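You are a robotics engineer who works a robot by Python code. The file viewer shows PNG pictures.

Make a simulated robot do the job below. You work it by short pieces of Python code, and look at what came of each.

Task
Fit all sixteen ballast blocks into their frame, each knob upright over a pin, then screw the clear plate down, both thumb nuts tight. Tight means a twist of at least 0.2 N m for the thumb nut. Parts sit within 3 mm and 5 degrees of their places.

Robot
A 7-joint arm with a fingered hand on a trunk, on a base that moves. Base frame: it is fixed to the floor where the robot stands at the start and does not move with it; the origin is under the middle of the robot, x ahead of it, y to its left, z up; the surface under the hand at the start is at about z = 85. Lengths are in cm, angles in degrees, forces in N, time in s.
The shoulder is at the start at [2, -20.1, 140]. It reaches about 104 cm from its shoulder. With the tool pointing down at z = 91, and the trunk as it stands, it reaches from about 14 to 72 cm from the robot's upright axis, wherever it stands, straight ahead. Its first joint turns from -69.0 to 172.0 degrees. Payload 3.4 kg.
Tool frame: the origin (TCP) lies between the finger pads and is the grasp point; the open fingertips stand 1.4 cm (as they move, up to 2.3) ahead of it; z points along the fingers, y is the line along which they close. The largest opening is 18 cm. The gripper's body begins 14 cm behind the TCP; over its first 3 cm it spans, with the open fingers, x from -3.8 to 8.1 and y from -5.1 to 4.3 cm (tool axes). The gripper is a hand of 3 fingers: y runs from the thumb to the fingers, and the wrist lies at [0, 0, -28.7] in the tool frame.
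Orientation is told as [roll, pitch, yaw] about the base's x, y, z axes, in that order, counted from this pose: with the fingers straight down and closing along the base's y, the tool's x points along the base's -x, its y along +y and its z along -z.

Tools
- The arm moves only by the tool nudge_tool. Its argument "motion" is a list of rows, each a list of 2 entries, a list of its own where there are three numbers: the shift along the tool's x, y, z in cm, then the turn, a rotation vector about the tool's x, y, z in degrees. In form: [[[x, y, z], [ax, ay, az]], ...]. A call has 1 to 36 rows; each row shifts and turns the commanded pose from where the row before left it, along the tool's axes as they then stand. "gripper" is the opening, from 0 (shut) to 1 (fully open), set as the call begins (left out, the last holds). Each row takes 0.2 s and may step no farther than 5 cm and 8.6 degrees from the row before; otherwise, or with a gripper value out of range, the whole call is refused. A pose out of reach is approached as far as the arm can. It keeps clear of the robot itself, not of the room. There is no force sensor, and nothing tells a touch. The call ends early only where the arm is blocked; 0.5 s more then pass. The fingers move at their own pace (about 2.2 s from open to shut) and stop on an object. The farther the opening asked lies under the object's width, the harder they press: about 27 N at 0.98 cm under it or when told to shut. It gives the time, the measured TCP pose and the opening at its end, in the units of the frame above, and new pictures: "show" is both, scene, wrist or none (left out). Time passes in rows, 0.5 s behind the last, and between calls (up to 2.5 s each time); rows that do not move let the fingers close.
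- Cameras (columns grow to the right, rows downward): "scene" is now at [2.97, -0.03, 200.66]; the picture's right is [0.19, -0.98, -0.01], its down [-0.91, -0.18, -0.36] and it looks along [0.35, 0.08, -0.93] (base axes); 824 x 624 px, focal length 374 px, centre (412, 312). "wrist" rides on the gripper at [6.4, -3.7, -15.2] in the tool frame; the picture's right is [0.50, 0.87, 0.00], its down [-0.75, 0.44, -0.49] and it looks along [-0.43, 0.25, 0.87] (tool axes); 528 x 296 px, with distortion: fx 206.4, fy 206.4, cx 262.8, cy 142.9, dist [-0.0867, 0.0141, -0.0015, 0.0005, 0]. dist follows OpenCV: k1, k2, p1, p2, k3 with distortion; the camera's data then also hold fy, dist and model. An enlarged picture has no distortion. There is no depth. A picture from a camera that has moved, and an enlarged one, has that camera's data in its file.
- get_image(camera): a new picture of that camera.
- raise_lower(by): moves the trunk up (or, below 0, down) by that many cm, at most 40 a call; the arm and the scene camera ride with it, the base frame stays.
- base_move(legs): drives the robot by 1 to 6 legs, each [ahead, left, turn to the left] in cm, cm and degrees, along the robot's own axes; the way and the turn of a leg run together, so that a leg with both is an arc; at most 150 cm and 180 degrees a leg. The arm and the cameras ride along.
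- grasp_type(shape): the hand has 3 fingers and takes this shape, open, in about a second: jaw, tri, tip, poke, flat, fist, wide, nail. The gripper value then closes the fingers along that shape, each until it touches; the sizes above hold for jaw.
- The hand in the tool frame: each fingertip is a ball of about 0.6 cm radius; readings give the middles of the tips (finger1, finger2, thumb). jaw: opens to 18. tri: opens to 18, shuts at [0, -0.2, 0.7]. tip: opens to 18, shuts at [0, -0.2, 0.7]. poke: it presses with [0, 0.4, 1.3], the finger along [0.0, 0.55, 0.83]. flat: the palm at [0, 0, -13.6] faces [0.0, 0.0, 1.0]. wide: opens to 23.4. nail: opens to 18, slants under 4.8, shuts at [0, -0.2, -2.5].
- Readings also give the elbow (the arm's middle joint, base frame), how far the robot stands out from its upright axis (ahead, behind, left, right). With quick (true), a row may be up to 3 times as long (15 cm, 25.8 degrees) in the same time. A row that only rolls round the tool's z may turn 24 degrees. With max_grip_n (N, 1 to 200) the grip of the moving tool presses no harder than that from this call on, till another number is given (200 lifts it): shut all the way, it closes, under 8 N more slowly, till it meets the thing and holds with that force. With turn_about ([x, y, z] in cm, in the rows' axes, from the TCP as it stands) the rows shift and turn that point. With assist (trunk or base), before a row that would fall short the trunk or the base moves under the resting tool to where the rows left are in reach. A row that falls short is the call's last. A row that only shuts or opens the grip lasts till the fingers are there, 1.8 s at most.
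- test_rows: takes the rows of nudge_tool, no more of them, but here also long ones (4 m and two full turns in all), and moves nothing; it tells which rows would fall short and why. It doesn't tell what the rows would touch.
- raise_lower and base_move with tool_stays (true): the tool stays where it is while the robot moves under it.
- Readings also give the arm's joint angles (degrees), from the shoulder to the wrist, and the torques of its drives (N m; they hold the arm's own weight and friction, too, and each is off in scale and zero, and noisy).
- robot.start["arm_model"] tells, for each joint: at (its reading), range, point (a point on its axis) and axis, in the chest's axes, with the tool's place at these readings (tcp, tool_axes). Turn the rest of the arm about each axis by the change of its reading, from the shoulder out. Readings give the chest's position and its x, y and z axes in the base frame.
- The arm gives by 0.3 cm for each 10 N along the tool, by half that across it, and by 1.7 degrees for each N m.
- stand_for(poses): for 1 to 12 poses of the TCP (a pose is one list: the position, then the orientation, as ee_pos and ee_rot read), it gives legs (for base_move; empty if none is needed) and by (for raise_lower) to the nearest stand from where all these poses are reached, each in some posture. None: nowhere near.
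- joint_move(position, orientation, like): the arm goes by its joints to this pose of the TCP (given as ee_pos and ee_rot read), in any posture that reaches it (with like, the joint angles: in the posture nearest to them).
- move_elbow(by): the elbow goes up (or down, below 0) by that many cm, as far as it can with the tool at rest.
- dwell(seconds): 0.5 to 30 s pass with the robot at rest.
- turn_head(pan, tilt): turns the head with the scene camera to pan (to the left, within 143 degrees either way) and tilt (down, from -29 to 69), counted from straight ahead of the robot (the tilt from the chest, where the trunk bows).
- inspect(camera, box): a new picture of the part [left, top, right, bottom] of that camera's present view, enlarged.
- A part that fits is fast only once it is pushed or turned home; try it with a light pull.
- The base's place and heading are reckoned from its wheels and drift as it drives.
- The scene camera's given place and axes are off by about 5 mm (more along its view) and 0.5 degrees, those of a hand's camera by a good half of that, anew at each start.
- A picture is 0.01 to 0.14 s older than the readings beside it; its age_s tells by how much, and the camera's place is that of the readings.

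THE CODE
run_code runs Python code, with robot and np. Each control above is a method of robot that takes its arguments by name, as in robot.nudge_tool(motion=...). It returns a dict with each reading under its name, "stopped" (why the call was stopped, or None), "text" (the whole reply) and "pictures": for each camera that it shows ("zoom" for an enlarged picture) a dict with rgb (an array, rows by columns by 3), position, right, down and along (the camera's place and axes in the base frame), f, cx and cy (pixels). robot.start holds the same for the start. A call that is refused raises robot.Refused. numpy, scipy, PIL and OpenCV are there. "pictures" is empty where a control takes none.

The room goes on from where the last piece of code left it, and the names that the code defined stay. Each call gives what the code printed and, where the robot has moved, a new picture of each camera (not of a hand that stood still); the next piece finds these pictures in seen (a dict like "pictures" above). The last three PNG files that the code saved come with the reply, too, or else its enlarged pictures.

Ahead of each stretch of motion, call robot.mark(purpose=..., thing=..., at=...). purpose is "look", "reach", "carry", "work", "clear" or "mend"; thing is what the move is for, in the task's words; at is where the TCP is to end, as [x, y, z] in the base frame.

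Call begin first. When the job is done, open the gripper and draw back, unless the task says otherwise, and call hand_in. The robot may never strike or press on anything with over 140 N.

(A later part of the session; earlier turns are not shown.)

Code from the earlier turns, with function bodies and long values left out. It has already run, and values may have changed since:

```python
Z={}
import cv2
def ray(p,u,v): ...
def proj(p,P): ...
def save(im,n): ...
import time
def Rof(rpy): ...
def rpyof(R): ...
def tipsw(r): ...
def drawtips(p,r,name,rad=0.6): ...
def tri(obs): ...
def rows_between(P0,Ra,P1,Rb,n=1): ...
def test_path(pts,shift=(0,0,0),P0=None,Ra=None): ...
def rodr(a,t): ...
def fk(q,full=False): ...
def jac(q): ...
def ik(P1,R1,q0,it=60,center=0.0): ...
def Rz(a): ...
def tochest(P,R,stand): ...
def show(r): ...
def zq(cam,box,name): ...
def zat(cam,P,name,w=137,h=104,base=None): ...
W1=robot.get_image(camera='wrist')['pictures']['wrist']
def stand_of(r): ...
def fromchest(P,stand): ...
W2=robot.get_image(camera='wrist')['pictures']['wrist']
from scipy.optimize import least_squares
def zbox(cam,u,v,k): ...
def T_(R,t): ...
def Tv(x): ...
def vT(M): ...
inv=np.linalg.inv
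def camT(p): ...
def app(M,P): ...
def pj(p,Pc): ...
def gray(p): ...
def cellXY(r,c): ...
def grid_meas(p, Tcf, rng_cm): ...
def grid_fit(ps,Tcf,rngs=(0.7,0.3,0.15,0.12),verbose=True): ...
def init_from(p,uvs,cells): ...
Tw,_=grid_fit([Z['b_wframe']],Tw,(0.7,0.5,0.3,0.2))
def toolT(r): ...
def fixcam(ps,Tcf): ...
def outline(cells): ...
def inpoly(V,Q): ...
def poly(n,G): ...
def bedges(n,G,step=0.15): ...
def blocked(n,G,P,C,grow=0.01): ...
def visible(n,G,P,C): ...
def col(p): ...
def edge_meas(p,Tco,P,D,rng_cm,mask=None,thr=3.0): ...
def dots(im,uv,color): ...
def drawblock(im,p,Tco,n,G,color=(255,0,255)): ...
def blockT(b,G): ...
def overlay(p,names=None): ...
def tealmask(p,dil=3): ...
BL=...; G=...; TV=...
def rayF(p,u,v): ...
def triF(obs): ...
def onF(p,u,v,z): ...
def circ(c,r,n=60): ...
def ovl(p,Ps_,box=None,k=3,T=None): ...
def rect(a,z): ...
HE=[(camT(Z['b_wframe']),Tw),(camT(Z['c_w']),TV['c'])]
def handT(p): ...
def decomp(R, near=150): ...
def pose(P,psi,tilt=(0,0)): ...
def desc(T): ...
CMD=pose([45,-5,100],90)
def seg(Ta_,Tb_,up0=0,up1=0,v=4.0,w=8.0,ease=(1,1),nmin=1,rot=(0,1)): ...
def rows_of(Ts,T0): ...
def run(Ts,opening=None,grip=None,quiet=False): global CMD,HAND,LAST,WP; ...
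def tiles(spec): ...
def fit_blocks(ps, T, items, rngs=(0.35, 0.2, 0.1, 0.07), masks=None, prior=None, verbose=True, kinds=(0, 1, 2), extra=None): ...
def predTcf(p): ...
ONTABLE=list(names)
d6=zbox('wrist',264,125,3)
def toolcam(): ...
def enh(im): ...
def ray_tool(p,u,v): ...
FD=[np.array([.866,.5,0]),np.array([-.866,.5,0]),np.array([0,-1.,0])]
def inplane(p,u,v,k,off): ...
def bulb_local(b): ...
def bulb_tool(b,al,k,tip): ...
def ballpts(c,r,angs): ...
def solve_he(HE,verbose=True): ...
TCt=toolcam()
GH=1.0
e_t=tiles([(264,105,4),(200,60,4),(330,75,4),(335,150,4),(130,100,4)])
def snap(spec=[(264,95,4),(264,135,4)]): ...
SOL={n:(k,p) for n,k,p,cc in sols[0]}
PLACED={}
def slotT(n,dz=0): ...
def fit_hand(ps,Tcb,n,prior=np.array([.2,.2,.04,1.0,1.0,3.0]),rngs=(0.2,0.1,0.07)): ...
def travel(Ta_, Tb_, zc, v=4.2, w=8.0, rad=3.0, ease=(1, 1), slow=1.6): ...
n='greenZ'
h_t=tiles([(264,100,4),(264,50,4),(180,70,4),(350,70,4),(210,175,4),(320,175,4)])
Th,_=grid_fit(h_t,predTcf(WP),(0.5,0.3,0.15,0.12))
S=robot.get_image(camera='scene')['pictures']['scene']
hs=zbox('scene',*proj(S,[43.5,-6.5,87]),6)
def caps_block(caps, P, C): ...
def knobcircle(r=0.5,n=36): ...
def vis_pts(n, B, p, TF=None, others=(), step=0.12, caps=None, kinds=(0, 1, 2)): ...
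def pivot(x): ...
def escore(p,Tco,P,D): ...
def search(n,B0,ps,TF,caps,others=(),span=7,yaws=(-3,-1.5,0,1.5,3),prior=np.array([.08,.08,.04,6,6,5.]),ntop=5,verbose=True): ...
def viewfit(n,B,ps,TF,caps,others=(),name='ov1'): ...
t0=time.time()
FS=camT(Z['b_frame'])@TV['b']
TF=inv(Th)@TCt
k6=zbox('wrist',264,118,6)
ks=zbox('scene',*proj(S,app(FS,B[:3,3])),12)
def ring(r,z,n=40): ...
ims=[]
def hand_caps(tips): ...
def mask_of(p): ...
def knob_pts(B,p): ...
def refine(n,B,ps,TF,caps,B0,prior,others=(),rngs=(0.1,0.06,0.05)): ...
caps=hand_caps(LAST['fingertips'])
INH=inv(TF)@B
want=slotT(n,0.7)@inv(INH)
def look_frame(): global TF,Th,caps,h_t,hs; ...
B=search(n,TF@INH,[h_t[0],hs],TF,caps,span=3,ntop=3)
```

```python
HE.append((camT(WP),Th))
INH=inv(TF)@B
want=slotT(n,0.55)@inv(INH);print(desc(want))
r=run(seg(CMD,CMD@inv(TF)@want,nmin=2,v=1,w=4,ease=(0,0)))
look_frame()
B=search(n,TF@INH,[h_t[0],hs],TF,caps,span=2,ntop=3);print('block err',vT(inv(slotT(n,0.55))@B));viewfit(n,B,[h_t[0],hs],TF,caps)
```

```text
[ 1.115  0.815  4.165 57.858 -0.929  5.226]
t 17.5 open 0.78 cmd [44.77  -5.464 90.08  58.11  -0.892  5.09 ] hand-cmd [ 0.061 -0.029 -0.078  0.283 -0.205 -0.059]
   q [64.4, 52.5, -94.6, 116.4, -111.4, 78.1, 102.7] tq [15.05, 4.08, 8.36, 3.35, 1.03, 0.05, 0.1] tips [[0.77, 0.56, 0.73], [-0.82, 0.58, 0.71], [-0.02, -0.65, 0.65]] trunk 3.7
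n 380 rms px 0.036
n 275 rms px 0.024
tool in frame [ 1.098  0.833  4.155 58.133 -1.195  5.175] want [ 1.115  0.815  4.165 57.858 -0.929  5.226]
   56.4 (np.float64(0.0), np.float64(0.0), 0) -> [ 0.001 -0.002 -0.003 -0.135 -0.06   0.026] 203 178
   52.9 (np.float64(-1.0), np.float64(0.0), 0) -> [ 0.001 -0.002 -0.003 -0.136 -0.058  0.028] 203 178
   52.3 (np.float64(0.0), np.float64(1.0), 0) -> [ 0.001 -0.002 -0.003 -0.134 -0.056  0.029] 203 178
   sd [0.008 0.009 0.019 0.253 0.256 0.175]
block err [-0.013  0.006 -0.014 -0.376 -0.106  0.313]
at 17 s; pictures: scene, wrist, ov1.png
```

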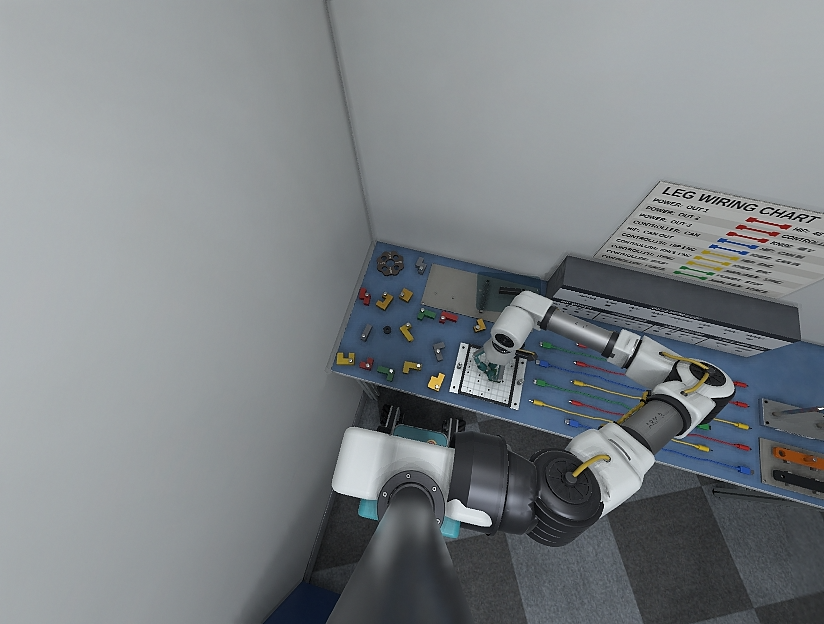

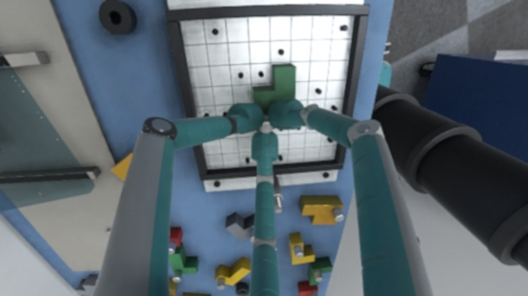

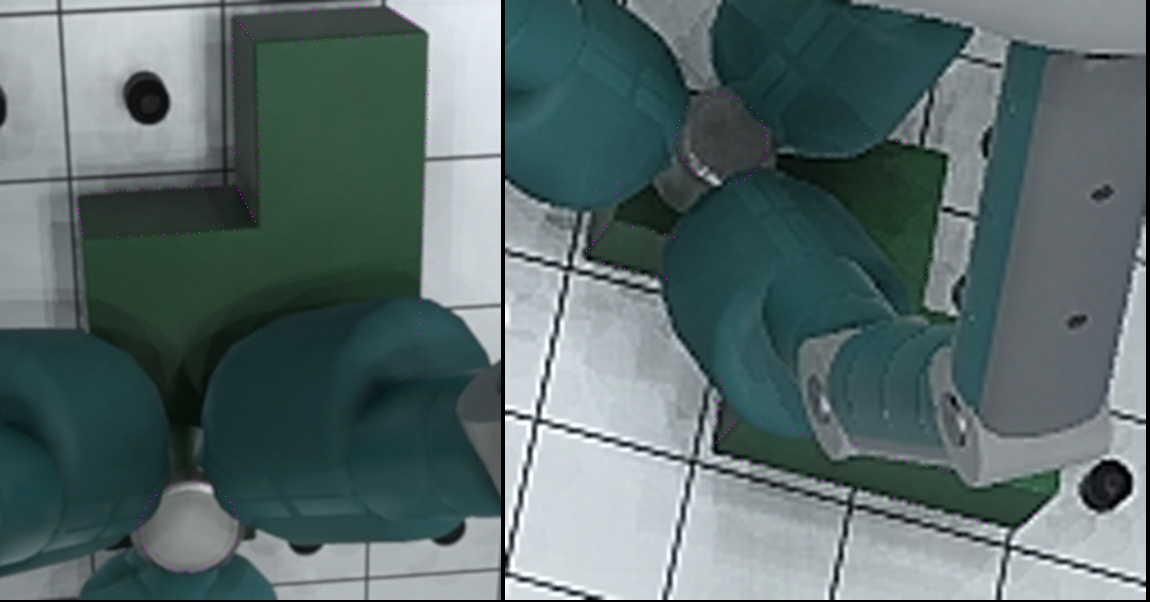

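```python
HE.append((camT(WP),Th))
INH=inv(TF)@B
want=slotT(n,-0.03)@inv(INH);print(desc(want))
r=run(seg(CMD,CMD@inv(TF)@want,nmin=2,v=0.5,w=4,ease=(0,0)))
look_frame()
B=search(n,TF@INH,[h_t[0],hs],TF,caps,span=2,ntop=3);print('block err',vT(inv(slotT(n,0))@B));viewfit(n,B,[h_t[0],hs],TF,caps)
```

```text
[ 1.114  0.815  3.588 57.838 -0.792  5.286]
t 18.2 open 0.79 cmd [44.786 -5.479 89.512 57.816 -0.489  5.201] hand-cmd [ 0.085  0.002 -0.033  0.111  0.018  0.063]
   q [63.8, 52.8, -94.5, 115.8, -111.3, 77.0, 102.3] tq [15.08, 3.92, 7.95, 3.59, 0.98, -0.07, 0.11] tips [[0.77, 0.56, 0.73], [-0.82, 0.58, 0.71], [-0.02, -0.65, 0.65]] trunk 3.7
n 366 rms px 0.035
n 275 rms px 0.023
tool in frame [ 1.144  0.864  3.704 57.689 -0.432  5.427] want [ 1.114  0.815  3.588 57.838 -0.792  5.286]
   55.9 (np.float64(1.0), np.float64(1.0), 0) -> [ 0.007 -0.005  0.029  0.07  -0.168 -0.123] 193 165
   53.2 (np.float64(0.0), np.float64(1.0), 0) -> [ 0.007 -0.005  0.029  0.067 -0.175 -0.12 ] 193 165
   53.0 (np.float64(0.0), np.float64(0.0), 0) -> [ 0.007 -0.005  0.029  0.063 -0.18  -0.118] 193 166
   sd [0.008 0.009 0.02  0.257 0.315 0.16 ]
block err [ 0.036  0.056  0.116  0.408 -0.042 -0.285]
at 18 s; pictures: scene, wrist, ov1.png
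```

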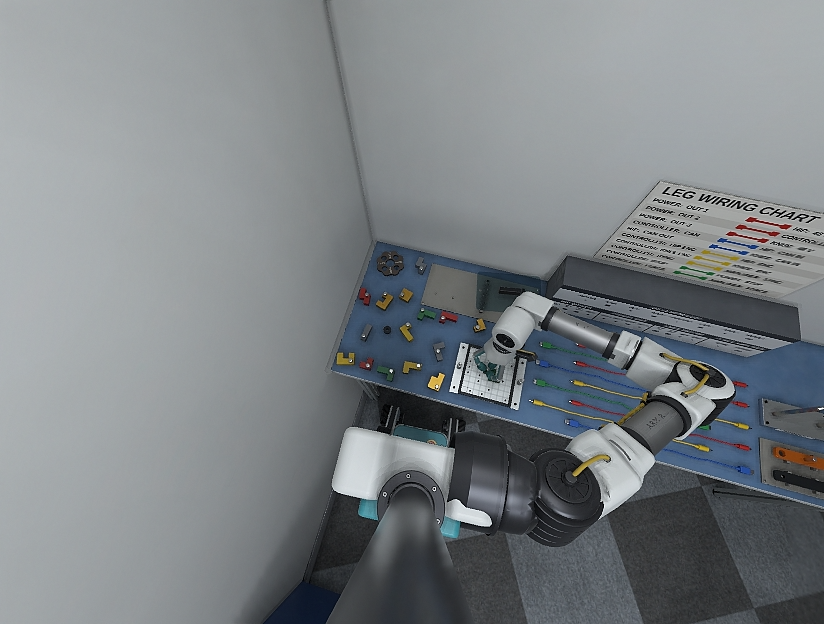

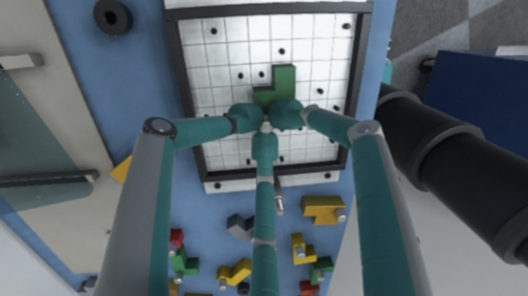

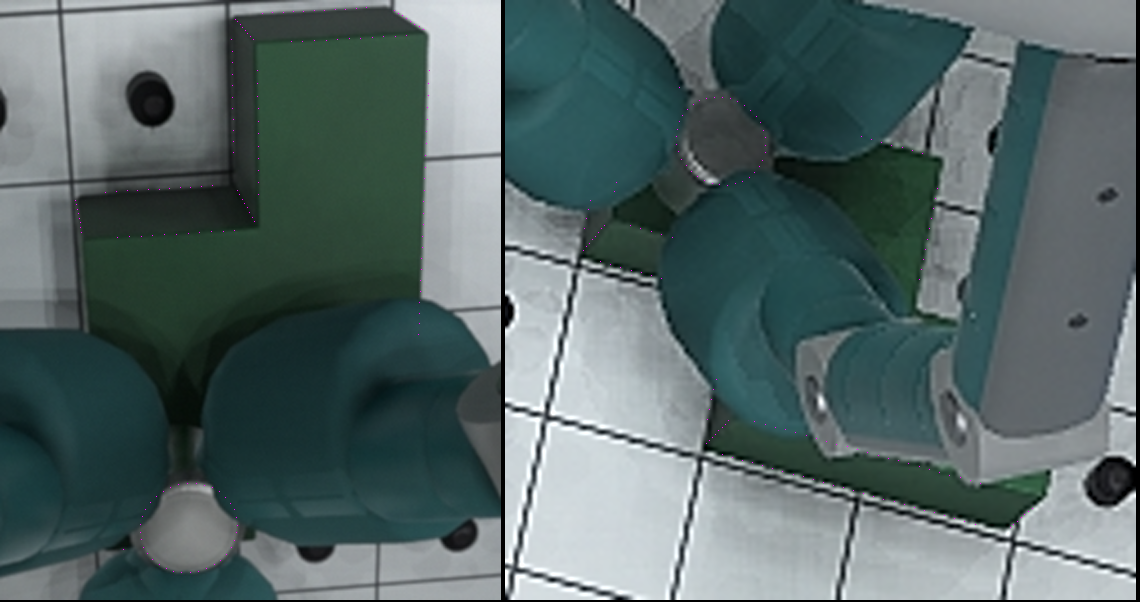

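```python
r=run([T_(np.eye(3),[-0.02,-0.04,-0.15])@CMD])
look_frame()
B=search(n,TF@INH,[h_t[0],hs],TF,caps,span=1,ntop=1);print('block err',vT(inv(slotT(n,0))@B))
robot.mark(purpose="clear",thing="green Z ballast block",at=[float(x) for x in CMD[:3,3]+[0,0,4]])
r=run([CMD],opening=2.4)
look_frame()
B=search(n,slotT(n),[h_t[0],hs],TF,caps,span=1,ntop=1,prior=np.array([.2,.2,.2,2,2,5.]));print('block err',vT(inv(slotT(n,0))@B));viewfit(n,B,[h_t[0],hs],TF,caps)
B2=refine(n,B,[h_t[0],hs],TF,caps,slotT(n),np.array([.2,.2,.002,.02,.02,5.]));print(vT(inv(slotT(n,0))@B2[0]),B2[1:])
```

```text
t 18.9 open 0.79 cmd [44.766 -5.519 89.362 57.816 -0.489  5.201] hand-cmd [-0.039 -0.035 -0.051  0.106 -0.047  0.081]
   q [63.7, 52.9, -94.6, 115.8, -111.5, 76.9, 102.3] tq [15.06, 4.2, 8.3, 3.31, 0.91, -0.02, -0.01] tips [[0.81, 0.63, 0.65], [-0.82, 0.58, 0.71], [-0.02, -0.65, 0.65]] trunk 3.7
n 368 rms px 0.037
n 281 rms px 0.024
tool in frame [ 1.042  0.798  3.575 57.674 -0.453  5.41 ] want [ 1.114  0.815  3.588 57.838 -0.792  5.286]
   53.9 (np.float64(0.0), np.float64(0.0), 0) -> [-0.002  0.02  -0.027 -1.726 -0.406 -0.015] 200 164
   sd [0.01  0.009 0.02  0.278 0.254 0.171]
block err [-0.07  -0.018 -0.069 -1.404 -0.281 -0.195]
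t 20.1 open 2.42 cmd [44.766 -5.519 89.362 57.816 -0.489  5.201] hand-cmd [-0.041 -0.04  -0.018  0.097 -0.103  0.126]
   q [63.7, 52.9, -94.6, 115.8, -111.4, 77.0, 102.3] tq [14.89, 3.2, 7.56, 3.35, 0.79, -0.01, 0.05] tips [[1.49, 0.98, 0.62], [-1.63, 0.95, 0.72], [0.03, -1.66, 0.7]] trunk 3.7
n 359 rms px 0.038
n 274 rms px 0.022
tool in frame [ 1.045  0.783  3.605 57.665 -0.508  5.462] want [ 1.114  0.815  3.588 57.838 -0.792  5.286]
   46.0 (np.float64(-1.0), np.float64(1.0), 0) -> [-0.085 -0.012 -0.049 -1.058 -0.524  0.023] 201 164
   sd [0.006 0.009 0.021 0.253 0.252 0.186]
block err [-0.076 -0.03  -0.049 -1.058 -0.524  0.023]
[-0.078 -0.028 -0.    -0.001 -0.002  0.188] (219, np.int64(157), array([0.005, 0.006, 0.002, 0.02 , 0.02 , 0.118]))
at 20 s; pictures: scene, wrist, ov1.png
```

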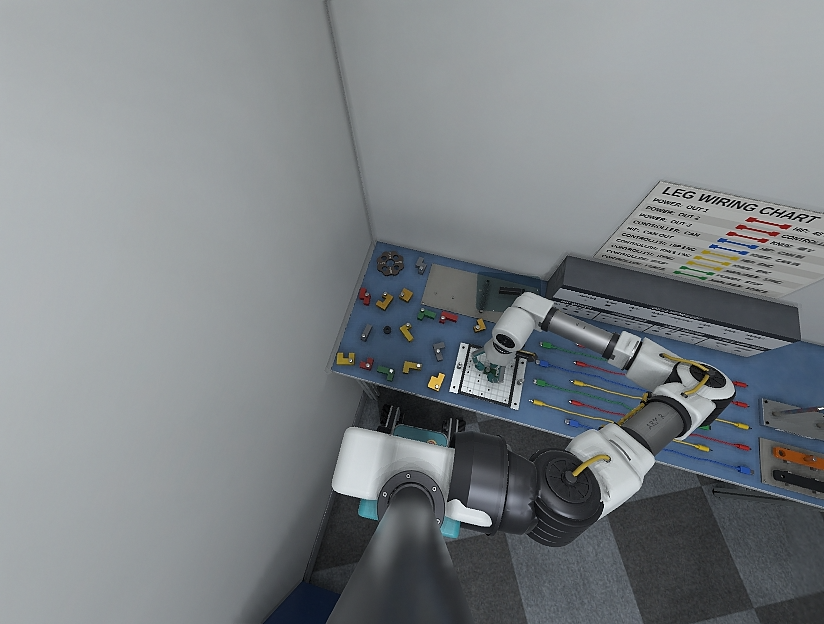

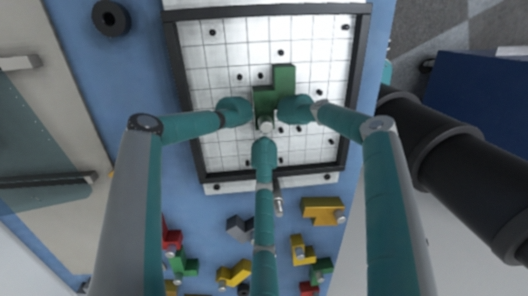

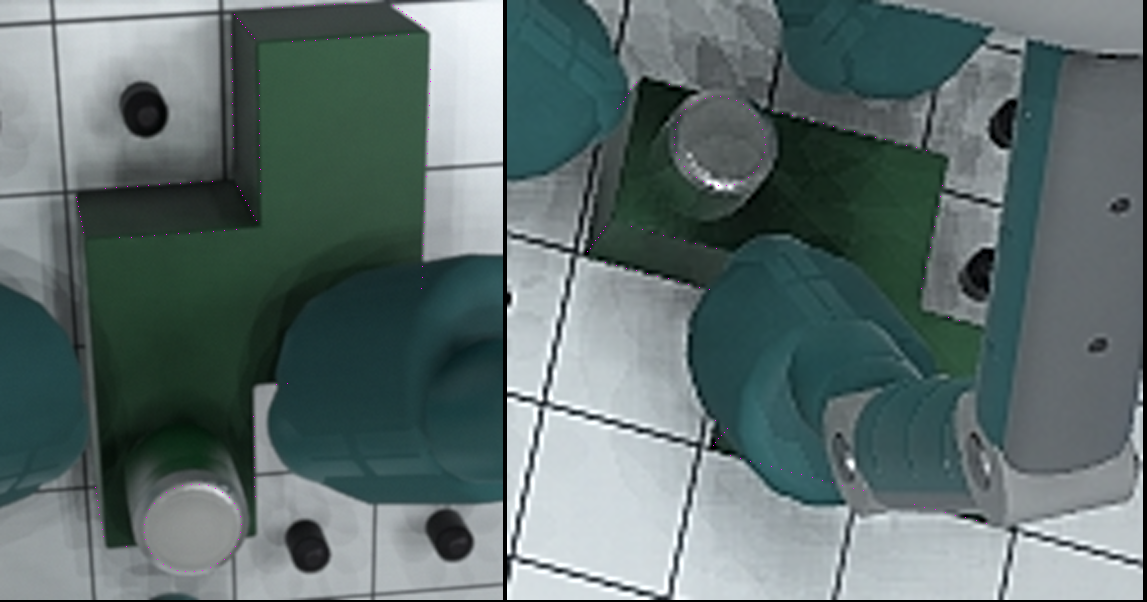

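```python
HE.append((camT(WP),Th))
PLACED[n]=B2[0]
cal=[h_t[0],hs,zbox('wrist',270,80,6),zbox('wrist',264,115,6),zbox('scene',*proj(S,app(FS,B[:3,3])),8)]
cal[2]['Tcf']=Th;cal[3]['Tcf']=Th;cal[4]['Tcf']=hs['Tcf']
for p in cal:
    P,D,K=vis_pts(n,PLACED[n],p,TF,caps=caps);idx,uv,nn=edge_meas(p,p['Tcf']@PLACED[n],P,D,0.08,mask_of(p),thr=2.0)
    Tco=p['Tcf']@PLACED[n];e=((uv-pj(p,app(Tco,P[idx])))*nn).sum(1);sc=p['f']/app(Tco,[0,0,0])[2]
    groups={}
    for i,ee,m in zip(idx,e,nn):
        d=D[i];key=(int(K[i]),tuple(d.astype(int)),round(float(P[i]@np.array([abs(d[1]),abs(d[0]),0])),2)) if K[i]<2 else (2,round(P[i][0],2),round(P[i][1],2))
        o=np.array([d[1],-d[0],0]);so=((pj(p,app(Tco,P[i]+.01*o))-pj(p,app(Tco,P[i])))@m)*100;sz=((pj(p,app(Tco,P[i]+[0,0,.01]))-pj(p,app(Tco,P[i])))@m)*100
        groups.setdefault(key,[]).append((ee,so,sz))
    print('pic f',p['f'])
    for k,v in groups.items():
        v=np.array(v)
        if len(v)>3 and k[0]<2: print('  ',k[0],[int(a) for a in k[1]],k[2],len(v),'outward err cm',round(np.median(v[:,0]/v[:,1]),3),'dz equiv per cm',round(np.median(v[:,2]/v[:,1]),2),'sd px',round(v[:,0].std(),2))
save(np.vstack([cal[2]['rgb'],cal[3]['rgb']]),'ov1')
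```

```text
pic f 808.5
   0 [1, 0, 0] -4.45 11 outward err cm -0.008 dz equiv per cm -0.16 sd px 0.12
   0 [0, 1, 0] -0.95 11 outward err cm -0.02 dz equiv per cm -0.14 sd px 0.19
   1 [0, 1, 0] -0.95 11 outward err cm 0.009 dz equiv per cm -0.13 sd px 0.19
   0 [1, 0, 0] -2.65 11 outward err cm -0.0 dz equiv per cm -0.27 sd px 0.23
   1 [1, 0, 0] -2.65 11 outward err cm 0.039 dz equiv per cm -0.24 sd px 0.15
   0 [0, -1, 0] -0.85 10 outward err cm -0.004 dz equiv per cm 0.13 sd px 0.12
   0 [0, -1, 0] -2.65 17 outward err cm -0.003 dz equiv per cm 0.24 sd px 0.12
pic f 2242.0
   0 [1, 0, 0] -2.65 11 outward err cm 0.014 dz equiv per cm 0.15 sd px 0.09
   0 [0, 1, 0] 0.85 17 outward err cm -0.006 dz equiv per cm 0.27 sd px 0.12
   1 [-1, 0, 0] 0.85 6 outward err cm -0.028 dz equiv per cm -0.12 sd px 0.52
   0 [-1, 0, 0] 0.85 6 outward err cm -0.001 dz equiv per cm -0.12 sd px 0.08
   0 [0, -1, 0] -0.85 9 outward err cm -0.001 dz equiv per cm -0.26 sd px 0.75
   1 [0, -1, 0] -0.85 9 outward err cm 0.002 dz equiv per cm -0.25 sd px 0.03
   1 [0, -1, 0] -2.65 9 outward err cm 0.016 dz equiv per cm -0.24 sd px 0.74
pic f 1200.2
   0 [1, 0, 0] -4.45 11 outward err cm -0.005 dz equiv per cm -0.16 sd px 0.04
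   1 [1, 0, 0] -4.45 11 outward err cm 0.036 dz equiv per cm -0.15 sd px 0.12
   0 [0, 1, 0] -0.95 11 outward err cm -0.018 dz equiv per cm -0.14 sd px 0.16
   1 [0, 1, 0] -0.95 10 outward err cm 0.011 dz equiv per cm -0.13 sd px 0.1
   0 [1, 0, 0] -2.65 11 outward err cm 0.006 dz equiv per cm -0.27 sd px 0.13
   1 [1, 0, 0] -2.65 11 outward err cm 0.045 dz equiv per cm -0.24 sd px 0.15
   0 [0, -1, 0] -2.65 17 outward err cm 0.001 dz equiv per cm 0.24 sd px 0.12
pic f 1228.2
   0 [0, 1, 0] 0.85 4 outward err cm 0.01 dz equiv per cm -0.03 sd px 0.07
   0 [0, -1, 0] -0.85 10 outward err cm -0.003 dz equiv per cm 0.13 sd px 0.11
pic f 2989.3
   0 [1, 0, 0] -2.65 11 outward err cm 0.017 dz equiv per cm 0.15 sd px 0.09
   0 [0, 1, 0] 0.85 17 outward err cm -0.006 dz equiv per cm 0.27 sd px 0.13
   0 [-1, 0, 0] 0.85 8 outward err cm -0.005 dz equiv per cm -0.12 sd px 0.13
   1 [-1, 0, 0] 0.85 9 outward err cm -0.021 dz equiv per cm -0.12 sd px 0.74
   0 [0, -1, 0] -0.85 9 outward err cm -0.01 dz equiv per cm -0.26 sd px 0.67
   1 [0, -1, 0] -0.85 10 outward err cm 0.004 dz equiv per cm -0.25 sd px 0.07
   1 [0, -1, 0] -2.65 9 outward err cm 0.013 dz equiv per cm -0.24 sd px 0.9
at 20 s; pictures: ov1.png
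```

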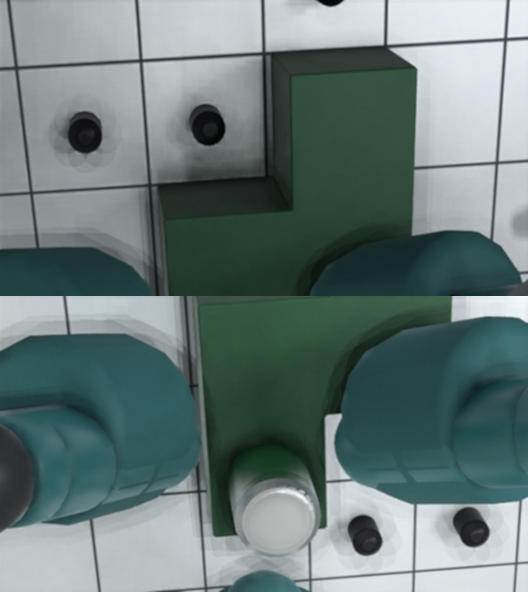

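```python
FDm=np.array([7.25,7.95,1.1,7.95,10.5,0.0])
def fedges(d):
    a1,a2,hw,bx,by,zb=d;P=[];D=[];N=[];K=[]
    for s in (1,-1):
        for t in np.arange(-6.9,6.91,0.3):
            for a,sg,k in ((a1,-1,0),(a2,1,1)):
                P+=[[s*a,t,hw],[t,s*a,hw]];D+=[[0,1,0],[1,0,0]];N+=[[s*sg,0,0],[0,s*sg,0]];K+=[k,k]
        for t in np.arange(-7.6,7.61,0.25): P.append([t,s*by,zb]);D.append([1,0,0]);N.append([0,s,0]);K.append(2)
        for s2 in (1,-1):
            for t in np.arange(8.4,10.31,0.15): P.append([s*bx,s2*t,zb]);D.append([0,1,0]);N.append([s,0,0]);K.append(3)
    return np.array(P,float),np.array(D,float),np.array(N,float),np.array(K)
def frame_vis(p,Tcf,P,N,K,TF=None,caps=None,others=()):
    C=inv(Tcf)[:3,3];d=C-P;d/=np.linalg.norm(d,axis=1)[:,None];fac=(d*N).sum(1)
    v=np.ones(len(P),bool);v&=~((K<2)&(fac>-0.02));v&=~((K>=2)&(fac>-0.02)&(fac<0.12))
    for s in (1,-1):
        for z,r_ in [(z,0.95) for z in np.arange(0,3.5,.5)]+[(z,.6) for z in (4,4.4,4.8)]:
            q=np.array([0,s*9.42,z]);t=np.clip(((q-P)*d).sum(1),0,99);v&=np.linalg.norm(P+t[:,None]*d-q,axis=1)>r_
    Q=P+d*((1.15-P[:,2])/d[:,2])[:,None];v&=~((K>=2)&(np.abs(Q[:,:2]).max(1)<8.1))
    if TF is not None: v[v]&=~caps_block(caps,app(inv(TF),P[v]),app(inv(TF),C))
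    for m,Bm in others:
        near=v&(np.linalg.norm(P[:,:2]-Bm[:2,3],axis=1)<10)
        if near.any(): v[near]&=~blocked(m,G,app(inv(Bm),P[near]),app(inv(Bm),C),0.12)
    return v
fp=[Z['z1'],Z['b_frame'],Z['c_b'][0],Z['c_b'][6]]+Z['c_t']+h_t
for rg in (0.15,0.08):
    P,D,N,K=fedges(FDm);MM=[]
    for p in fp:
        v=np.where(frame_vis(p,p['Tcf'],P,N,K,*((TF,caps) if any(p is q for q in h_t) else ())))[0];idx,uv,nn=edge_meas(p,p['Tcf'],P[v],D[v],rg,mask_of(p),thr=4);MM.append((p,v[idx],uv,nn))
    def res(x):
        P=fedges(x)[0];return np.concatenate([((pj(p,app(p['Tcf'],P[i]))-uv)*nn).sum(1) for p,i,uv,nn in MM])
    s=least_squares(res,FDm,loss='cauchy',f_scale=0.4);FDm=s.x;print(FDm,len(s.fun),np.median(abs(s.fun)))
FE=fedges(FDm)
def frame_fit(ps,Tcf,TFfun=None,caps=None,others=(),placed=True,rngs=(0.45,0.25,0.12,0.08),verbose=True):
    for rg in rngs:
        TF_=TFfun(Tcf) if TFfun else None;MM=[]
        v=frame_vis(None,Tcf,FE[0],FE[2],FE[3],TF_,caps,others)
        for p in ps:
            m=grid_meas(p,Tcf,max(rg,0.12))
            if len(m[0]):
                k=np.ones(len(m[0]),bool);C=inv(Tcf)[:3,3]
                for nm,Bm in others:
                    near=k&(np.linalg.norm(m[0][:,:2]-Bm[:2,3],axis=1)<10)
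                    if near.any(): k[near]&=~blocked(nm,G,app(inv(Bm),m[0][near]+[0,0,.01]),app(inv(Bm),C),0.2)
                MM.append((p,m[0][k],m[1][k],m[2][k],2.0))
            idx,uv,nn=edge_meas(p,Tcf,FE[0][v],FE[1][v],rg,mask_of(p),thr=4);MM.append((p,FE[0][v][idx],uv,nn,1.0))
        def res(x):
            T=Tcf@Tv(x);return np.concatenate([((pj(p,app(T,P))-uv)*nn).sum(1)*w for p,P,uv,nn,w in MM])
        s=least_squares(res,np.zeros(6),loss='cauchy',f_scale=2.0 if rg>0.2 else 0.5);Tcf=Tcf@Tv(s.x)
    if verbose: print('   frame fit: grid',sum(len(m[1]) for m in MM if m[4]==2),'edges',sum(len(m[1]) for m in MM if m[4]==1),'med',np.round(np.median(abs(s.fun)),2))
    return Tcf
t0=time.time();T1=frame_fit(h_t,predTcf(WP),lambda T:inv(T)@TCt,caps,list(PLACED.items()));print(desc(inv(T1)@TCt),desc(TF),time.time()-t0)
_gm=grid_meas;grid_meas=lambda *a:(np.zeros((0,3)),np.zeros((0,2)),np.zeros((0,2)))
T1=frame_fit(h_t,predTcf(WP),lambda T:inv(T)@TCt,caps,list(PLACED.items()));print('edges only',desc(inv(T1)@TCt));grid_meas=_gm
DC,F=solve_he(HE);print(vT(inv(TCt)@toolcam()))
```

```text
[ 7.237  8.012  1.023  7.997 10.543 -0.048] 1164 0.16269185166135952
[ 7.237  8.013  1.022  7.997 10.544 -0.049] 1162 0.15439399020355682
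   frame fit: grid 353 edges 184 med 0.06
[ 1.045  0.782  3.605 57.664 -0.5    5.457] [ 1.045  0.783  3.605 57.665 -0.508  5.462] 0.3571445941925049
   frame fit: grid 0 edges 183 med 0.09
edges only [ 1.064  0.783  3.609 57.7   -0.522  5.531]
D [-0.069 -0.092  0.5   -0.237 -0.175 -0.032] F [43.72  -6.298 85.822  0.232 -0.003 -0.029]
    [ 0.003  0.067  0.015  0.036  0.05  -0.055]
    [ 0.001  0.05  -0.131 -0.008 -0.007  0.003]
    [ 0.011 -0.056  0.01  -0.05   0.062  0.03 ]
    [-0.02  -0.015  0.076  0.038 -0.064  0.019]
    [ 0.005  0.056 -0.003 -0.038  0.003 -0.06 ]
    [ 0.025 -0.023  0.021  0.105 -0.069  0.013]
    [-0.029 -0.05  -0.083 -0.076 -0.062  0.009]
[ 0.004 -0.    -0.     0.026 -0.038 -0.012]
at 20 s; pictures: none, as the robot has not moved
```

```python
ORDER=['greenZ','redS','greyS','goldV','yelP','greyL','yelL1','yelU','greyI','redL','goldU','greenL1','redV','yelL2','greenL2','goldO']
def tips_at(r): return [FD[k]*r+[0,0,0.7] for k in range(3)]
def cyl_dist(Q,c,r,z0,z1):
    dr=np.hypot(Q[:,0]-c[0],Q[:,1]-c[1])-r;dz=np.maximum(Q[:,2]-z1,z0-Q[:,2])
    return np.where((dr>0)&(dz>0),np.hypot(dr,dz),np.maximum(dr,dz))
def clearance(TFh,obst,rr=(0.9,1.2,1.55)):
    a=b=9
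    for r_ in rr:
        for k,t in enumerate(tips_at(r_)):
            z=np.array([0,0,1.]);dip=t+FD[k]*2.6-z*3.5;s=(dip-t)/np.linalg.norm(dip-t);e=FD[k]*.81+z*.59
            Q=app(TFh,np.linspace(t,dip,12));Qb=app(TFh,np.linspace(t+.62*e+.45*s,t+.62*e+1.3*s,3))
            for o in obst: a=min(a,cyl_dist(Q,*o).min()-0.65);b=min(b,cyl_dist(Qb,*o).min()-1.22)
    return a,b
POSTS=[((0,s*9.42),r_,0,z) for s in(1,-1) for r_,z in((.7,3.4),(.4,4.87))]
pw=dict(rgb=np.zeros((296,528,3),np.uint8),f=820.,cx=264.,cy=320.)
def view_quality(n,TFh,others,dz=2.15):
    B=slotT(n,dz);TFh=T_(np.eye(3),[0,0,dz])@TFh;caps=hand_caps(tips_at(0.9));caps=[(a,b,r_+0.2) for a,b,r_ in caps];Hm=np.diag(1/np.array([.05,.05,.04,5,5,5])**2)
    for Tcf,f,sg in ((TCt@inv(TFh),820.,1.0),(hs['Tcf'],2240.,1.0)):
        p=dict(pw,f=f,Tcf=Tcf);P,D,K=vis_pts(n,B,p,TFh,others,0.3,caps)
        if not len(P): continue
        uv=pj(p,app(Tcf@B,P));t=pj(p,app(Tcf@B,P+.05*D))-uv;t/=np.linalg.norm(t,axis=1)[:,None]+1e-9;nn=np.c_[-t[:,1],t[:,0]]
        J=np.stack([((pj(p,app(Tcf@B@pivot(np.eye(6)[i]*.01),P))-uv)*nn).sum(1)*100 for i in range(6)],1);Hm+=J.T@J/sg**2
    C=np.linalg.inv(Hm);V=poly(n,G);V=np.c_[V,V[:,0]*0-G['H']]
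    J=np.stack([(app(pivot(np.eye(6)[i]*.01),V)-V)[:,:2].ravel()*100 for i in range(6)],1)
    return np.sqrt(np.einsum('ij,jk,ik->i',J,C,J).max())
SD=stand_of(LAST)
def q7at(Pf,psi):
    q,e,_=ik(*tochest(app(F,Pf),Rof([0,0,psi]),SD),[65,30,-95,100,-115,78,175-psi]);return q[6]
for i,n in enumerate(ORDER):
    if i==0: continue
    oth=[(m,slotT(m)) for m in ORDER[:i]];obst=POSTS+[(Bm[:2,3],0.6,1.9,3.35) for m,Bm in oth]
    dl=(90*SOL[n][0]-BL[n][2]+180)%360-180;kp=slotT(n)[:3,3]
    a=q7at([*kp[:2],3.6],100)+100;b=q7at([*BL[n][:2],3],100)+100
    out=[]
    for psi in range(0,345,10):
        TFh=pose([*kp[:2],G['H']+GH+.7],psi);c=clearance(TFh,obst)
        picks=[p_ for p_ in (psi-dl,psi-dl+360,psi-dl-360) if abs(b-p_)<165]
        if abs(a-psi)<165 and picks and c[0]>0.1: out.append(f"{psi}<{picks[0]:.0f}:{c[0]:.1f}/{c[1]:.1f}/{view_quality(n,TFh,oth)*1000:.0f}")
    print(n,'turn',round(dl),'q7 zero at',round(a),round(b));print('   ','  '.join(out))
```

```text
redS turn -97 q7 zero at 158 154
    0<97:1.3/0.5/23  10<107:1.7/1.0/23  20<117:2.0/1.4/16  30<127:2.1/1.5/13  40<137:1.8/1.1/10  50<147:1.4/0.6/12  60<157:1.1/0.2/14  70<167:0.8/-0.2/13  80<177:0.7/-0.5/11  90<187:0.6/-0.5/12  100<197:0.8/-0.3/12  110<207:1.0/0.0/12  120<217:1.3/0.5/10  130<227:1.7/1.0/13  140<237:2.0/1.4/12  150<247:2.1/1.5/12  160<257:1.8/1.1/11  170<267:1.4/0.6/9  180<277:1.1/0.2/8  190<287:0.8/-0.2/11  200<297:0.7/-0.5/14  210<307:0.6/-0.5/14  220<317:0.8/-0.3/15  260<-3:2.0/1.4/16  270<7:2.1/1.5/18  280<17:1.8/1.1/23  290<27:1.4/0.6/14  300<37:1.1/0.2/15  310<47:0.8/-0.2/14  320<57:0.7/-0.5/21
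greyS turn -81 q7 zero at 160 133
    20<101:0.1/-0.3/13  30<111:0.3/-0.1/11  40<121:0.1/-0.4/10  140<221:0.1/-0.3/17  150<231:0.3/-0.1/15  160<241:0.1/-0.4/11  260<-19:0.1/-0.3/17  270<-9:0.3/-0.1/16  280<1:0.1/-0.4/14
goldV turn -33 q7 zero at 159 153
    50<83:0.2/-0.4/16  60<93:0.6/-0.0/15  70<103:0.8/0.3/18  80<113:0.8/0.3/19  90<123:0.6/-0.0/13  100<133:0.2/-0.4/13  170<203:0.2/-0.4/12  180<213:0.6/-0.0/13  190<223:0.8/0.3/19  200<233:0.8/0.3/44  210<243:0.6/-0.0/44  220<253:0.2/-0.4/38  320<-7:0.8/0.3/39
yelP turn 98 q7 zero at 160 191
    0<262:0.9/0.0/10  10<272:0.6/-0.4/11  20<282:0.4/-0.8/9  30<292:0.3/-0.9/9  40<302:0.4/-0.8/9  50<312:0.6/-0.4/14  60<322:0.9/0.0/18  70<332:1.0/0.0/12  80<342:0.8/-0.3/10  90<352:0.6/-0.5/10  130<32:0.6/-0.4/14  140<42:0.4/-0.8/15  150<52:0.3/-0.9/15  160<62:0.4/-0.8/12  170<72:0.6/-0.4/11  180<82:0.9/0.0/11  190<92:1.0/0.0/10  200<102:0.8/-0.3/9  210<112:0.6/-0.5/8  220<122:0.7/-0.5/9  230<132:0.8/-0.2/14  240<142:0.9/0.0/14  250<152:0.6/-0.4/14  260<162:0.4/-0.8/13  270<172:0.3/-0.9/9  280<182:0.4/-0.8/9  290<192:0.6/-0.4/9  300<202:0.9/0.0/10  310<212:1.0/0.0/10  320<222:0.8/-0.3/11
greyL turn -121 q7 zero at 158 176
    80<201:0.1/-0.3/9  90<211:0.3/-0.1/11  100<221:0.1/-0.3/14  200<321:0.1/-0.3/10  210<331:0.3/-0.1/9  220<341:0.1/-0.3/10  320<81:0.1/-0.3/15
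yelL1 turn -140 q7 zero at 150 171
    0<140:1.3/0.5/11  10<150:1.7/1.0/10  20<160:2.0/1.1/10  30<170:2.1/1.3/15  40<180:1.8/1.1/19  50<190:1.3/0.6/19  60<200:1.1/0.2/19  70<210:0.8/-0.2/21  80<220:0.7/-0.5/23  90<230:0.6/-0.5/16  100<240:0.8/-0.3/13  110<250:1.0/0.0/11  120<260:1.3/0.5/11  130<270:1.7/1.0/10  140<280:2.0/1.1/12  150<290:2.1/1.3/11  160<300:1.8/1.1/11  170<310:1.3/0.6/11  180<320:1.1/0.2/11  190<330:0.8/-0.2/11  230<10:1.0/0.0/21  240<20:1.3/0.5/13  250<30:1.7/1.0/13  260<40:2.0/1.1/11  270<50:2.1/1.3/12  280<60:1.8/1.1/14  290<70:1.3/0.6/15  300<80:1.1/0.2/19  310<90:0.8/-0.2/36
yelU turn -105 q7 zero at 168 190
    10<115:1.0/0.3/17  20<125:1.5/0.7/16  30<135:1.9/1.2/12  40<145:2.2/1.4/10  50<155:1.9/1.3/11  60<165:1.5/0.8/10  70<175:1.1/0.3/10  80<185:0.6/-0.1/10  90<195:0.2/-0.4/10  110<215:0.1/-0.5/7  120<225:0.5/-0.2/7  130<235:1.0/0.3/8  140<245:1.5/0.7/13  150<255:1.9/1.2/20  160<265:2.2/1.4/18  170<275:1.9/1.3/9  180<285:1.5/0.8/9  190<295:1.1/0.3/10  200<305:0.6/-0.1/13  210<315:0.2/-0.4/17  230<335:0.1/-0.5/17  240<345:0.5/-0.2/18  250<355:1.0/0.3/20  290<35:1.9/1.3/17  300<45:1.5/0.8/20  310<55:1.1/0.3/17  320<65:0.6/-0.1/18  330<75:0.2/-0.4/23
greyI turn -83 q7 zero at 171 179
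    20<103:0.1/-0.3/13  30<113:0.3/-0.1/12  40<123:0.1/-0.3/12  140<223:0.1/-0.3/18  150<233:0.3/-0.1/25  160<243:0.1/-0.3/25  260<343:0.1/-0.3/15
redL turn -86 q7 zero at 170 160
    10<96:0.2/-0.4/9  80<166:0.2/-0.4/10  90<176:0.6/-0.0/10  100<186:0.8/0.3/11  110<196:0.8/0.3/11  120<206:0.6/-0.0/11  130<216:0.2/-0.4/15  200<286:0.2/-0.4/11  210<296:0.6/-0.0/10  220<306:0.8/0.3/12  230<316:0.8/0.3/14  320<46:0.2/-0.4/13  330<56:0.6/-0.0/13
goldU turn 107 q7 zero at 170 155
    10<263:1.5/0.5/12  20<273:1.5/0.5/11  30<283:1.6/0.7/11  40<293:1.5/0.5/9  50<303:1.5/0.5/11  60<313:1.6/0.7/11  100<-7:2.0/1.1/8  110<3:1.9/1.0/9  120<13:1.6/0.7/12  130<23:1.5/0.5/12  140<33:1.5/0.5/14  150<43:1.6/0.7/14  160<53:1.5/0.5/13  170<63:1.5/0.5/9  180<73:1.6/0.7/10  190<83:1.9/1.0/12  200<93:2.0/1.1/18  210<103:2.2/1.3/17  220<113:2.0/1.1/23  230<123:1.9/1.0/21  240<133:1.6/0.7/24  250<143:1.5/0.5/16  260<153:1.5/0.5/15  270<163:1.6/0.7/15  280<173:1.5/0.5/18  290<183:1.5/0.5/15  300<193:1.6/0.7/17  310<203:1.9/1.0/18  320<213:2.0/1.1/27  330<223:2.2/1.3/26
greenL1 turn -85 q7 zero at 172 161
    20<105:0.1/-0.3/13  30<115:0.3/-0.1/11  40<125:0.1/-0.3/9  140<225:0.1/-0.3/15  150<235:0.3/-0.1/21  160<245:0.1/-0.3/15  280<5:0.1/-0.3/8
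redV turn 180 q7 zero at 174 192
    20<200:0.1/-0.6/11  140<320:0.1/-0.6/25  260<80:0.1/-0.6/16
yelL2 turn 176 q7 zero at 175 187
    10<194:0.2/-0.4/13  80<264:0.2/-0.4/12  90<274:0.6/-0.0/10  100<284:0.8/-0.2/11  110<294:0.7/-0.5/10  120<304:0.6/-0.5/16  130<314:0.2/-0.4/13  200<24:0.2/-0.4/23  210<34:0.6/-0.0/17  220<44:0.8/-0.2/18  230<54:0.7/-0.5/17  240<64:0.6/-0.5/22  250<74:0.2/-0.4/17  320<144:0.2/-0.4/21  330<154:0.6/-0.0/21
greenL2 turn -91 q7 zero at 163 193
    0<91:2.1/1.2/11  10<101:2.3/1.4/11  20<111:2.3/1.4/18  30<121:2.1/1.2/19  40<131:2.0/1.1/17  50<141:2.0/1.1/21  60<151:2.2/1.3/19  70<161:2.3/1.7/19  80<171:2.5/1.7/18  90<181:2.2/1.3/15  100<191:2.0/1.1/16  110<201:2.0/1.1/11  120<211:2.1/1.2/10  130<221:2.3/1.4/10  140<231:2.3/1.4/14  150<241:2.1/1.2/13  160<251:2.0/1.1/11  170<261:2.0/1.1/9  180<271:2.2/1.3/8  190<281:2.3/1.7/8  200<291:2.5/1.7/9  210<301:2.2/1.3/10  220<311:2.0/1.1/10  230<321:2.0/1.1/10  240<331:2.1/1.2/13  250<341:2.3/1.4/29  260<351:2.3/1.4/19  300<31:2.2/1.3/13  310<41:2.3/1.7/13  320<51:2.5/1.7/20
goldO turn 104 q7 zero at 180 155
    20<276:0.6/-0.4/23  30<286:0.9/0.0/21  40<296:1.0/0.0/19  50<306:0.8/-0.3/23  60<316:0.6/-0.5/29  100<-4:0.6/-0.4/20  110<6:0.4/-0.8/14  120<16:0.3/-0.9/11  130<26:0.4/-0.8/11  140<36:0.6/-0.4/17  150<46:0.9/0.0/16  160<56:1.0/0.0/15  170<66:0.8/-0.3/15  180<76:0.6/-0.5/10  190<86:0.7/-0.5/10  200<96:0.8/-0.2/10  210<106:0.9/0.0/11  220<116:0.6/-0.4/20  230<126:0.4/-0.8/21  240<136:0.3/-0.9/20  250<146:0.4/-0.8/20  260<156:0.6/-0.4/12  270<166:0.9/0.0/12  280<176:1.0/0.0/16  290<186:0.8/-0.3/22  300<196:0.6/-0.5/28  310<206:0.7/-0.5/45  320<216:0.8/-0.2/40  330<226:0.9/0.0/42  340<236:0.6/-0.4/24
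at 20 s; pictures: none, as the robot has not moved
```

```python
PLAN={'redS':(122,(6,0)),'greyS':(111,(0,-5)),'goldV':(108,(0,0)),'yelP':(87,(0,0)),'greyL':(211,(0,0)),'yelL1':(160,(0,0)),'yelU':(130,(4,0)),'greyI':(113,(2,0)),'redL':(191,(0,0)),'goldU':(78,(0,0)),'greenL1':(115,(0,0)),'redV':(205,(0,0)),'yelL2':(274,(0,0)),'greenL2':(211,(0,0)),'goldO':(61,(0,0))}
def dense(V,step=0.15): return np.vstack([np.linspace(V[i],V[(i+1)%len(V)],int(np.linalg.norm(V[(i+1)%len(V)]-V[i])/step)+1,endpoint=False) for i in range(len(V))])
def sdist(V,Q):
    a=V;b=np.roll(V,-1,0);ab=b-a;t=np.clip(((Q[:,None]-a)*ab).sum(2)/(ab*ab).sum(1),0,1);d=np.linalg.norm(Q[:,None]-a-t[...,None]*ab,axis=2).min(1)
    return np.where(inpoly(V,Q),-d,d)
def world_blocks(skip=None): return [(m,blockT(BL[m],G)) for m in ONTABLE if m!=skip]+[(m,Bm) for m,Bm in PLACED.items() if m!=skip]
def check_path(Ts,held=None,INH=None,skip=None,r_=1.7):
    oth=world_blocks(held or skip);cyl=POSTS+[(Bm[:2,3],0.6,-1,Bm[2,3]+1.4) for m,Bm in oth];bb=bf=9;wl=wb=99;prev=CMD;A=[]
    for T in Ts:
        d=vT(inv(prev)@T);A+=[prev@Tv(d*u) for u in (.33,.67,1)];prev=T
    for T in A:
        Tf=inv(F)@T;caps=hand_caps(tips_at(0.9 if held else r_))
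        for a,b,rc in caps:
            Q=app(Tf,np.linspace(a,b,6));wl=min(wl,49.2-Q[:,1].max()-rc);wb=min(wb,37.2-Q[:,0].max()-rc)
            if Q[:,2].min()<7 and rc<0.7: bf=min(bf,min(cyl_dist(Q,*o).min() for o in cyl)-rc)
        if held:
            V=dense(poly(held,G),0.4);Q=app(Tf@INH,np.c_[V,V[:,0]*0-G['H']]);bb=min(bb,min(cyl_dist(Q,*o).min() for o in cyl))
    print(f'   path: {len(Ts)} rows; clearance block {bb:.2f} fingers {bf:.2f} left wall {wl:.1f} back wall {wb:.1f}');return min(bb,bf),min(wl,wb)
def reach_ok(Ts):
    t=robot.test_rows(motion=rows_of(Ts[:36],CMD))['text']
    if not t.startswith('every'): print(t[:300]);return False
    return True
def grasp_pose(n,psi,tilt,up=0):
    T=pose([0,0,0],psi,tilt);T[:3,3]=np.array([*BL[n][:2],G['zt']+GH+up])-T[:3,:3]@[0,0,0.71];return T
def look_table(n,skip=False):
    global TF,caps,p_t,Tp
    p_t=tiles([(264,100,4),(264,150,4),(200,60,4),(330,60,4),(335,150,4),(195,160,4),(110,70,4),(420,70,4)])
    caps=hand_caps(LAST['fingertips']);T0=predTcf(WP)
    def ex(m,Bm,P,K,T):
        TF_=inv(T)@TCt;return ~caps_block(caps,app(inv(TF_),app(Bm,P)),app(inv(TF_),inv(T)[:3,3]))
    items=[(m,blockT(BL[m],G)) for m in ONTABLE if np.linalg.norm(BL[m][:2]-BL[n][:2])<20 and not(skip and m==n)]
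    S_=T_(np.eye(3),[*BL[n][:2],0])
    Tp=fit_blocks(p_t,T0@S_,[(m,inv(S_)@Bm) for m,Bm in items],rngs=(0.35,0.2,0.1,0.07),masks=[mask_of(p) for p in p_t],prior=np.array([.15,.15,.06,.06,.06,.15]),kinds=(0,2),extra=lambda m,Bm,P,K,T:ex(m,S_@Bm,P,K,T@inv(S_)))@inv(S_)
    fixcam(p_t,Tp);TF=inv(Tp)@TCt;print('   seen minus read',desc(TF)-desc(inv(T0)@TCt),'seen minus cmd',desc(TF)-desc(inv(F)@CMD))
def approach(n):
    psi,tilt=PLAN[n];Ts=travel(CMD,F@grasp_pose(n,psi,tilt,1.0),F[2,3]+8.2,rad=2.6)
    c,w=check_path(Ts,skip=n,r_=1.6)
    assert c>0.1 and w>0.8 and reach_ok(Ts)
    robot.mark(purpose="reach",thing=NICE[n]+" ballast block",at=[float(x) for x in (F@grasp_pose(n,psi,tilt))[:3,3]])
    run(Ts);look_table(n)
    Bq=refine(n,blockT(BL[n],G),p_t[:2],TF,caps,blockT(BL[n],G),np.array([.2,.2,.002,.02,.02,3.]))
    e=vT(inv(blockT(BL[n],G))@Bq[0]);print('   block vs map',e,Bq[1:3]);viewfit(n,Bq[0],p_t[:2],TF,caps)
    BL[n]=np.array([*Bq[0][:2,3],BL[n][2]+e[5]])
NICE={'redS':'red S','goldU':'gold U','goldO':'gold square','greyS':'grey S','greenL1':'first green L','redL':'red L','goldV':'gold corner','greyI':'grey bar','yelL1':'first yellow L','greenZ':'green Z','greyL':'grey L','yelU':'yellow U','redV':'red corner','greenL2':'second green L','yelL2':'second yellow L','yelP':'yellow P'}
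print(desc(pose([0,0,0],122,(6,0))),pose([0,0,0],122,(6,0))[:3,2])
# the wall, from the wrist camera's earlier pictures and the scene
print('table edge',onF(Z['b_near'],100,230,-0.81),onF(Z['b_near'],25,430,-0.81),'back',onF(Z['z4'],500,41,-0.81))
Ts=travel(CMD,F@grasp_pose('redS',*PLAN['redS'],1.0),F[2,3]+8.2,rad=2.6);check_path(Ts,skip='redS');print(reach_ok(Ts))
```

```text
[  0.   0.   0. 122.   6.  -0.] [ 0.     0.105 -0.995]
table edge [ 0.091 47.447 -0.81 ] [-11.273  47.611  -0.81 ] back [37.162 30.75  -0.81 ]
   path: 16 rows; clearance block 9.00 fingers 0.38 left wall 1.9 back wall 13.6
True
at 20 s; pictures: scene, wrist
```

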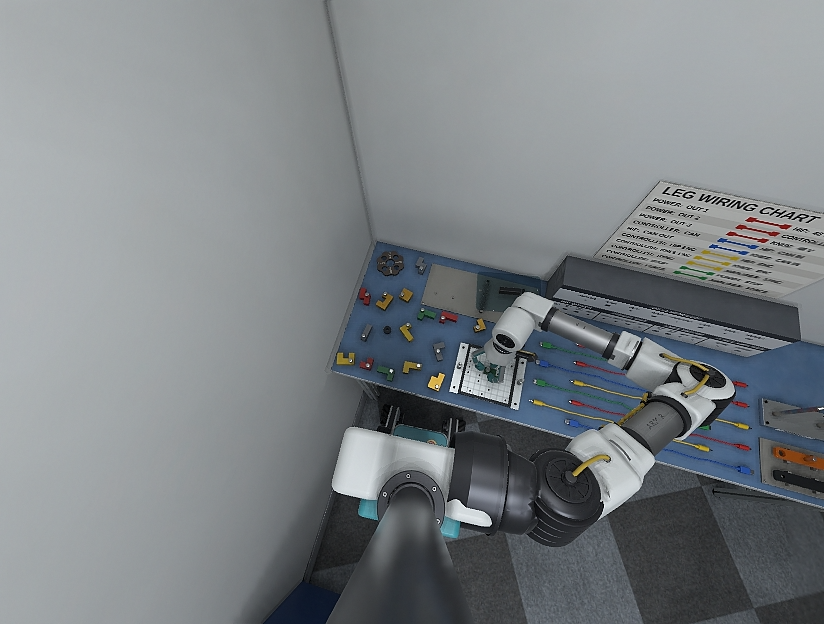

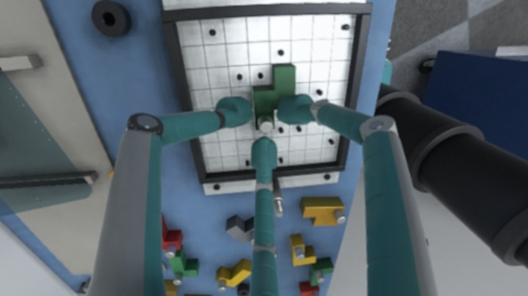

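```python
def crop(p,box,k=6): return cv2.resize(enh(p['rgb'][box[1]:box[3],box[0]:box[2]]),None,fx=k,fy=k,interpolation=cv2.INTER_CUBIC)
save(np.hstack([crop(W1,(330,206,420,296)),crop(W2,(0,160,90,250))]),'ov1')
```

```text
at 20 s; pictures: ov1.png
```

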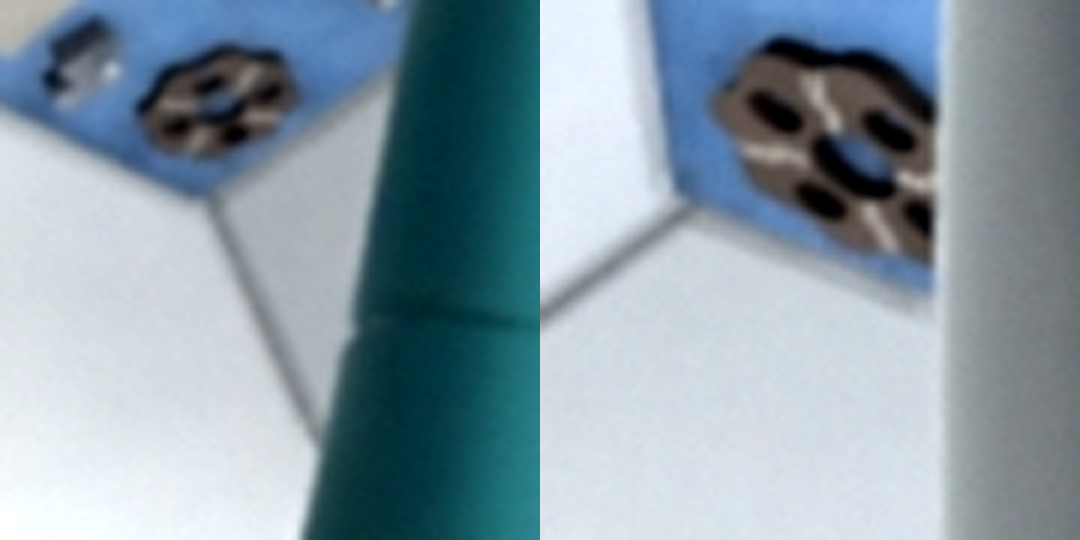

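```python
def rayraw(p,Tcf,u,v):
    d=camT(p)[:3,:3].T@ray(p,u,v);Tfc=inv(Tcf);return Tfc[:3,3],Tfc[:3,:3]@d
Z['z8']['Tcf']=TV['a']
L_=[rayraw(W1,Tw,330+213/6,206+208/6),rayraw(W1,Tw,330+312/6,206+425/6),rayraw(W2,TV['c'],(688-540)/6,160+212/6),rayraw(W2,TV['c'],(548-540)/6,160+318/6),rayF(Z['z8'],247,0),rayF(Z['z8'],364,388)]
A=[];b=[]
for o,d in L_:
    nrm=np.array([-d[1],d[0]]);nrm/=np.linalg.norm(nrm);A.append(nrm);b.append(nrm@o[:2])
x=np.linalg.lstsq(np.array(A),np.array(b),rcond=None)[0];print(x,np.array(A)@x-b)
```

```text
[37.024 49.247] [ 0.084  0.012 -0.01  -0.096  0.019 -0.007]
at 20 s; pictures: none, as the robot has not moved
```

```python
n='redS';approach(n)
```

```text
path: 16 rows; clearance block 9.00 fingers 0.29 left wall 1.9 back wall 13.6
t 24.3 open 2.42 cmd [ 58.577  37.708  89.676 122.234   5.997  -0.004] hand-cmd [0.053 0.051 0.236 0.109 0.035 0.058]
   q [69.2, -10.2, -92.8, 51.8, -104.8, 72.6, 35.4] tq [22.29, -3.27, 7.35, 2.54, 0.8, -0.11, 0.14] tips [[1.61, 0.95, 0.69], [-1.63, 0.95, 0.72], [-0.06, -1.84, 0.76]] trunk 3.7
n 439 med 0.31 inl 0.75
   seen minus read [-0.052 -0.033 -0.062  0.113  0.049  0.006] seen minus cmd [-0.001  0.021  0.174  0.211  0.038  0.066]
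   block vs map [-0.006 -0.004 -0.    -0.002  0.    -0.257] (196, np.int64(168))
at 24 s; pictures: scene, wrist, ov1.png
```

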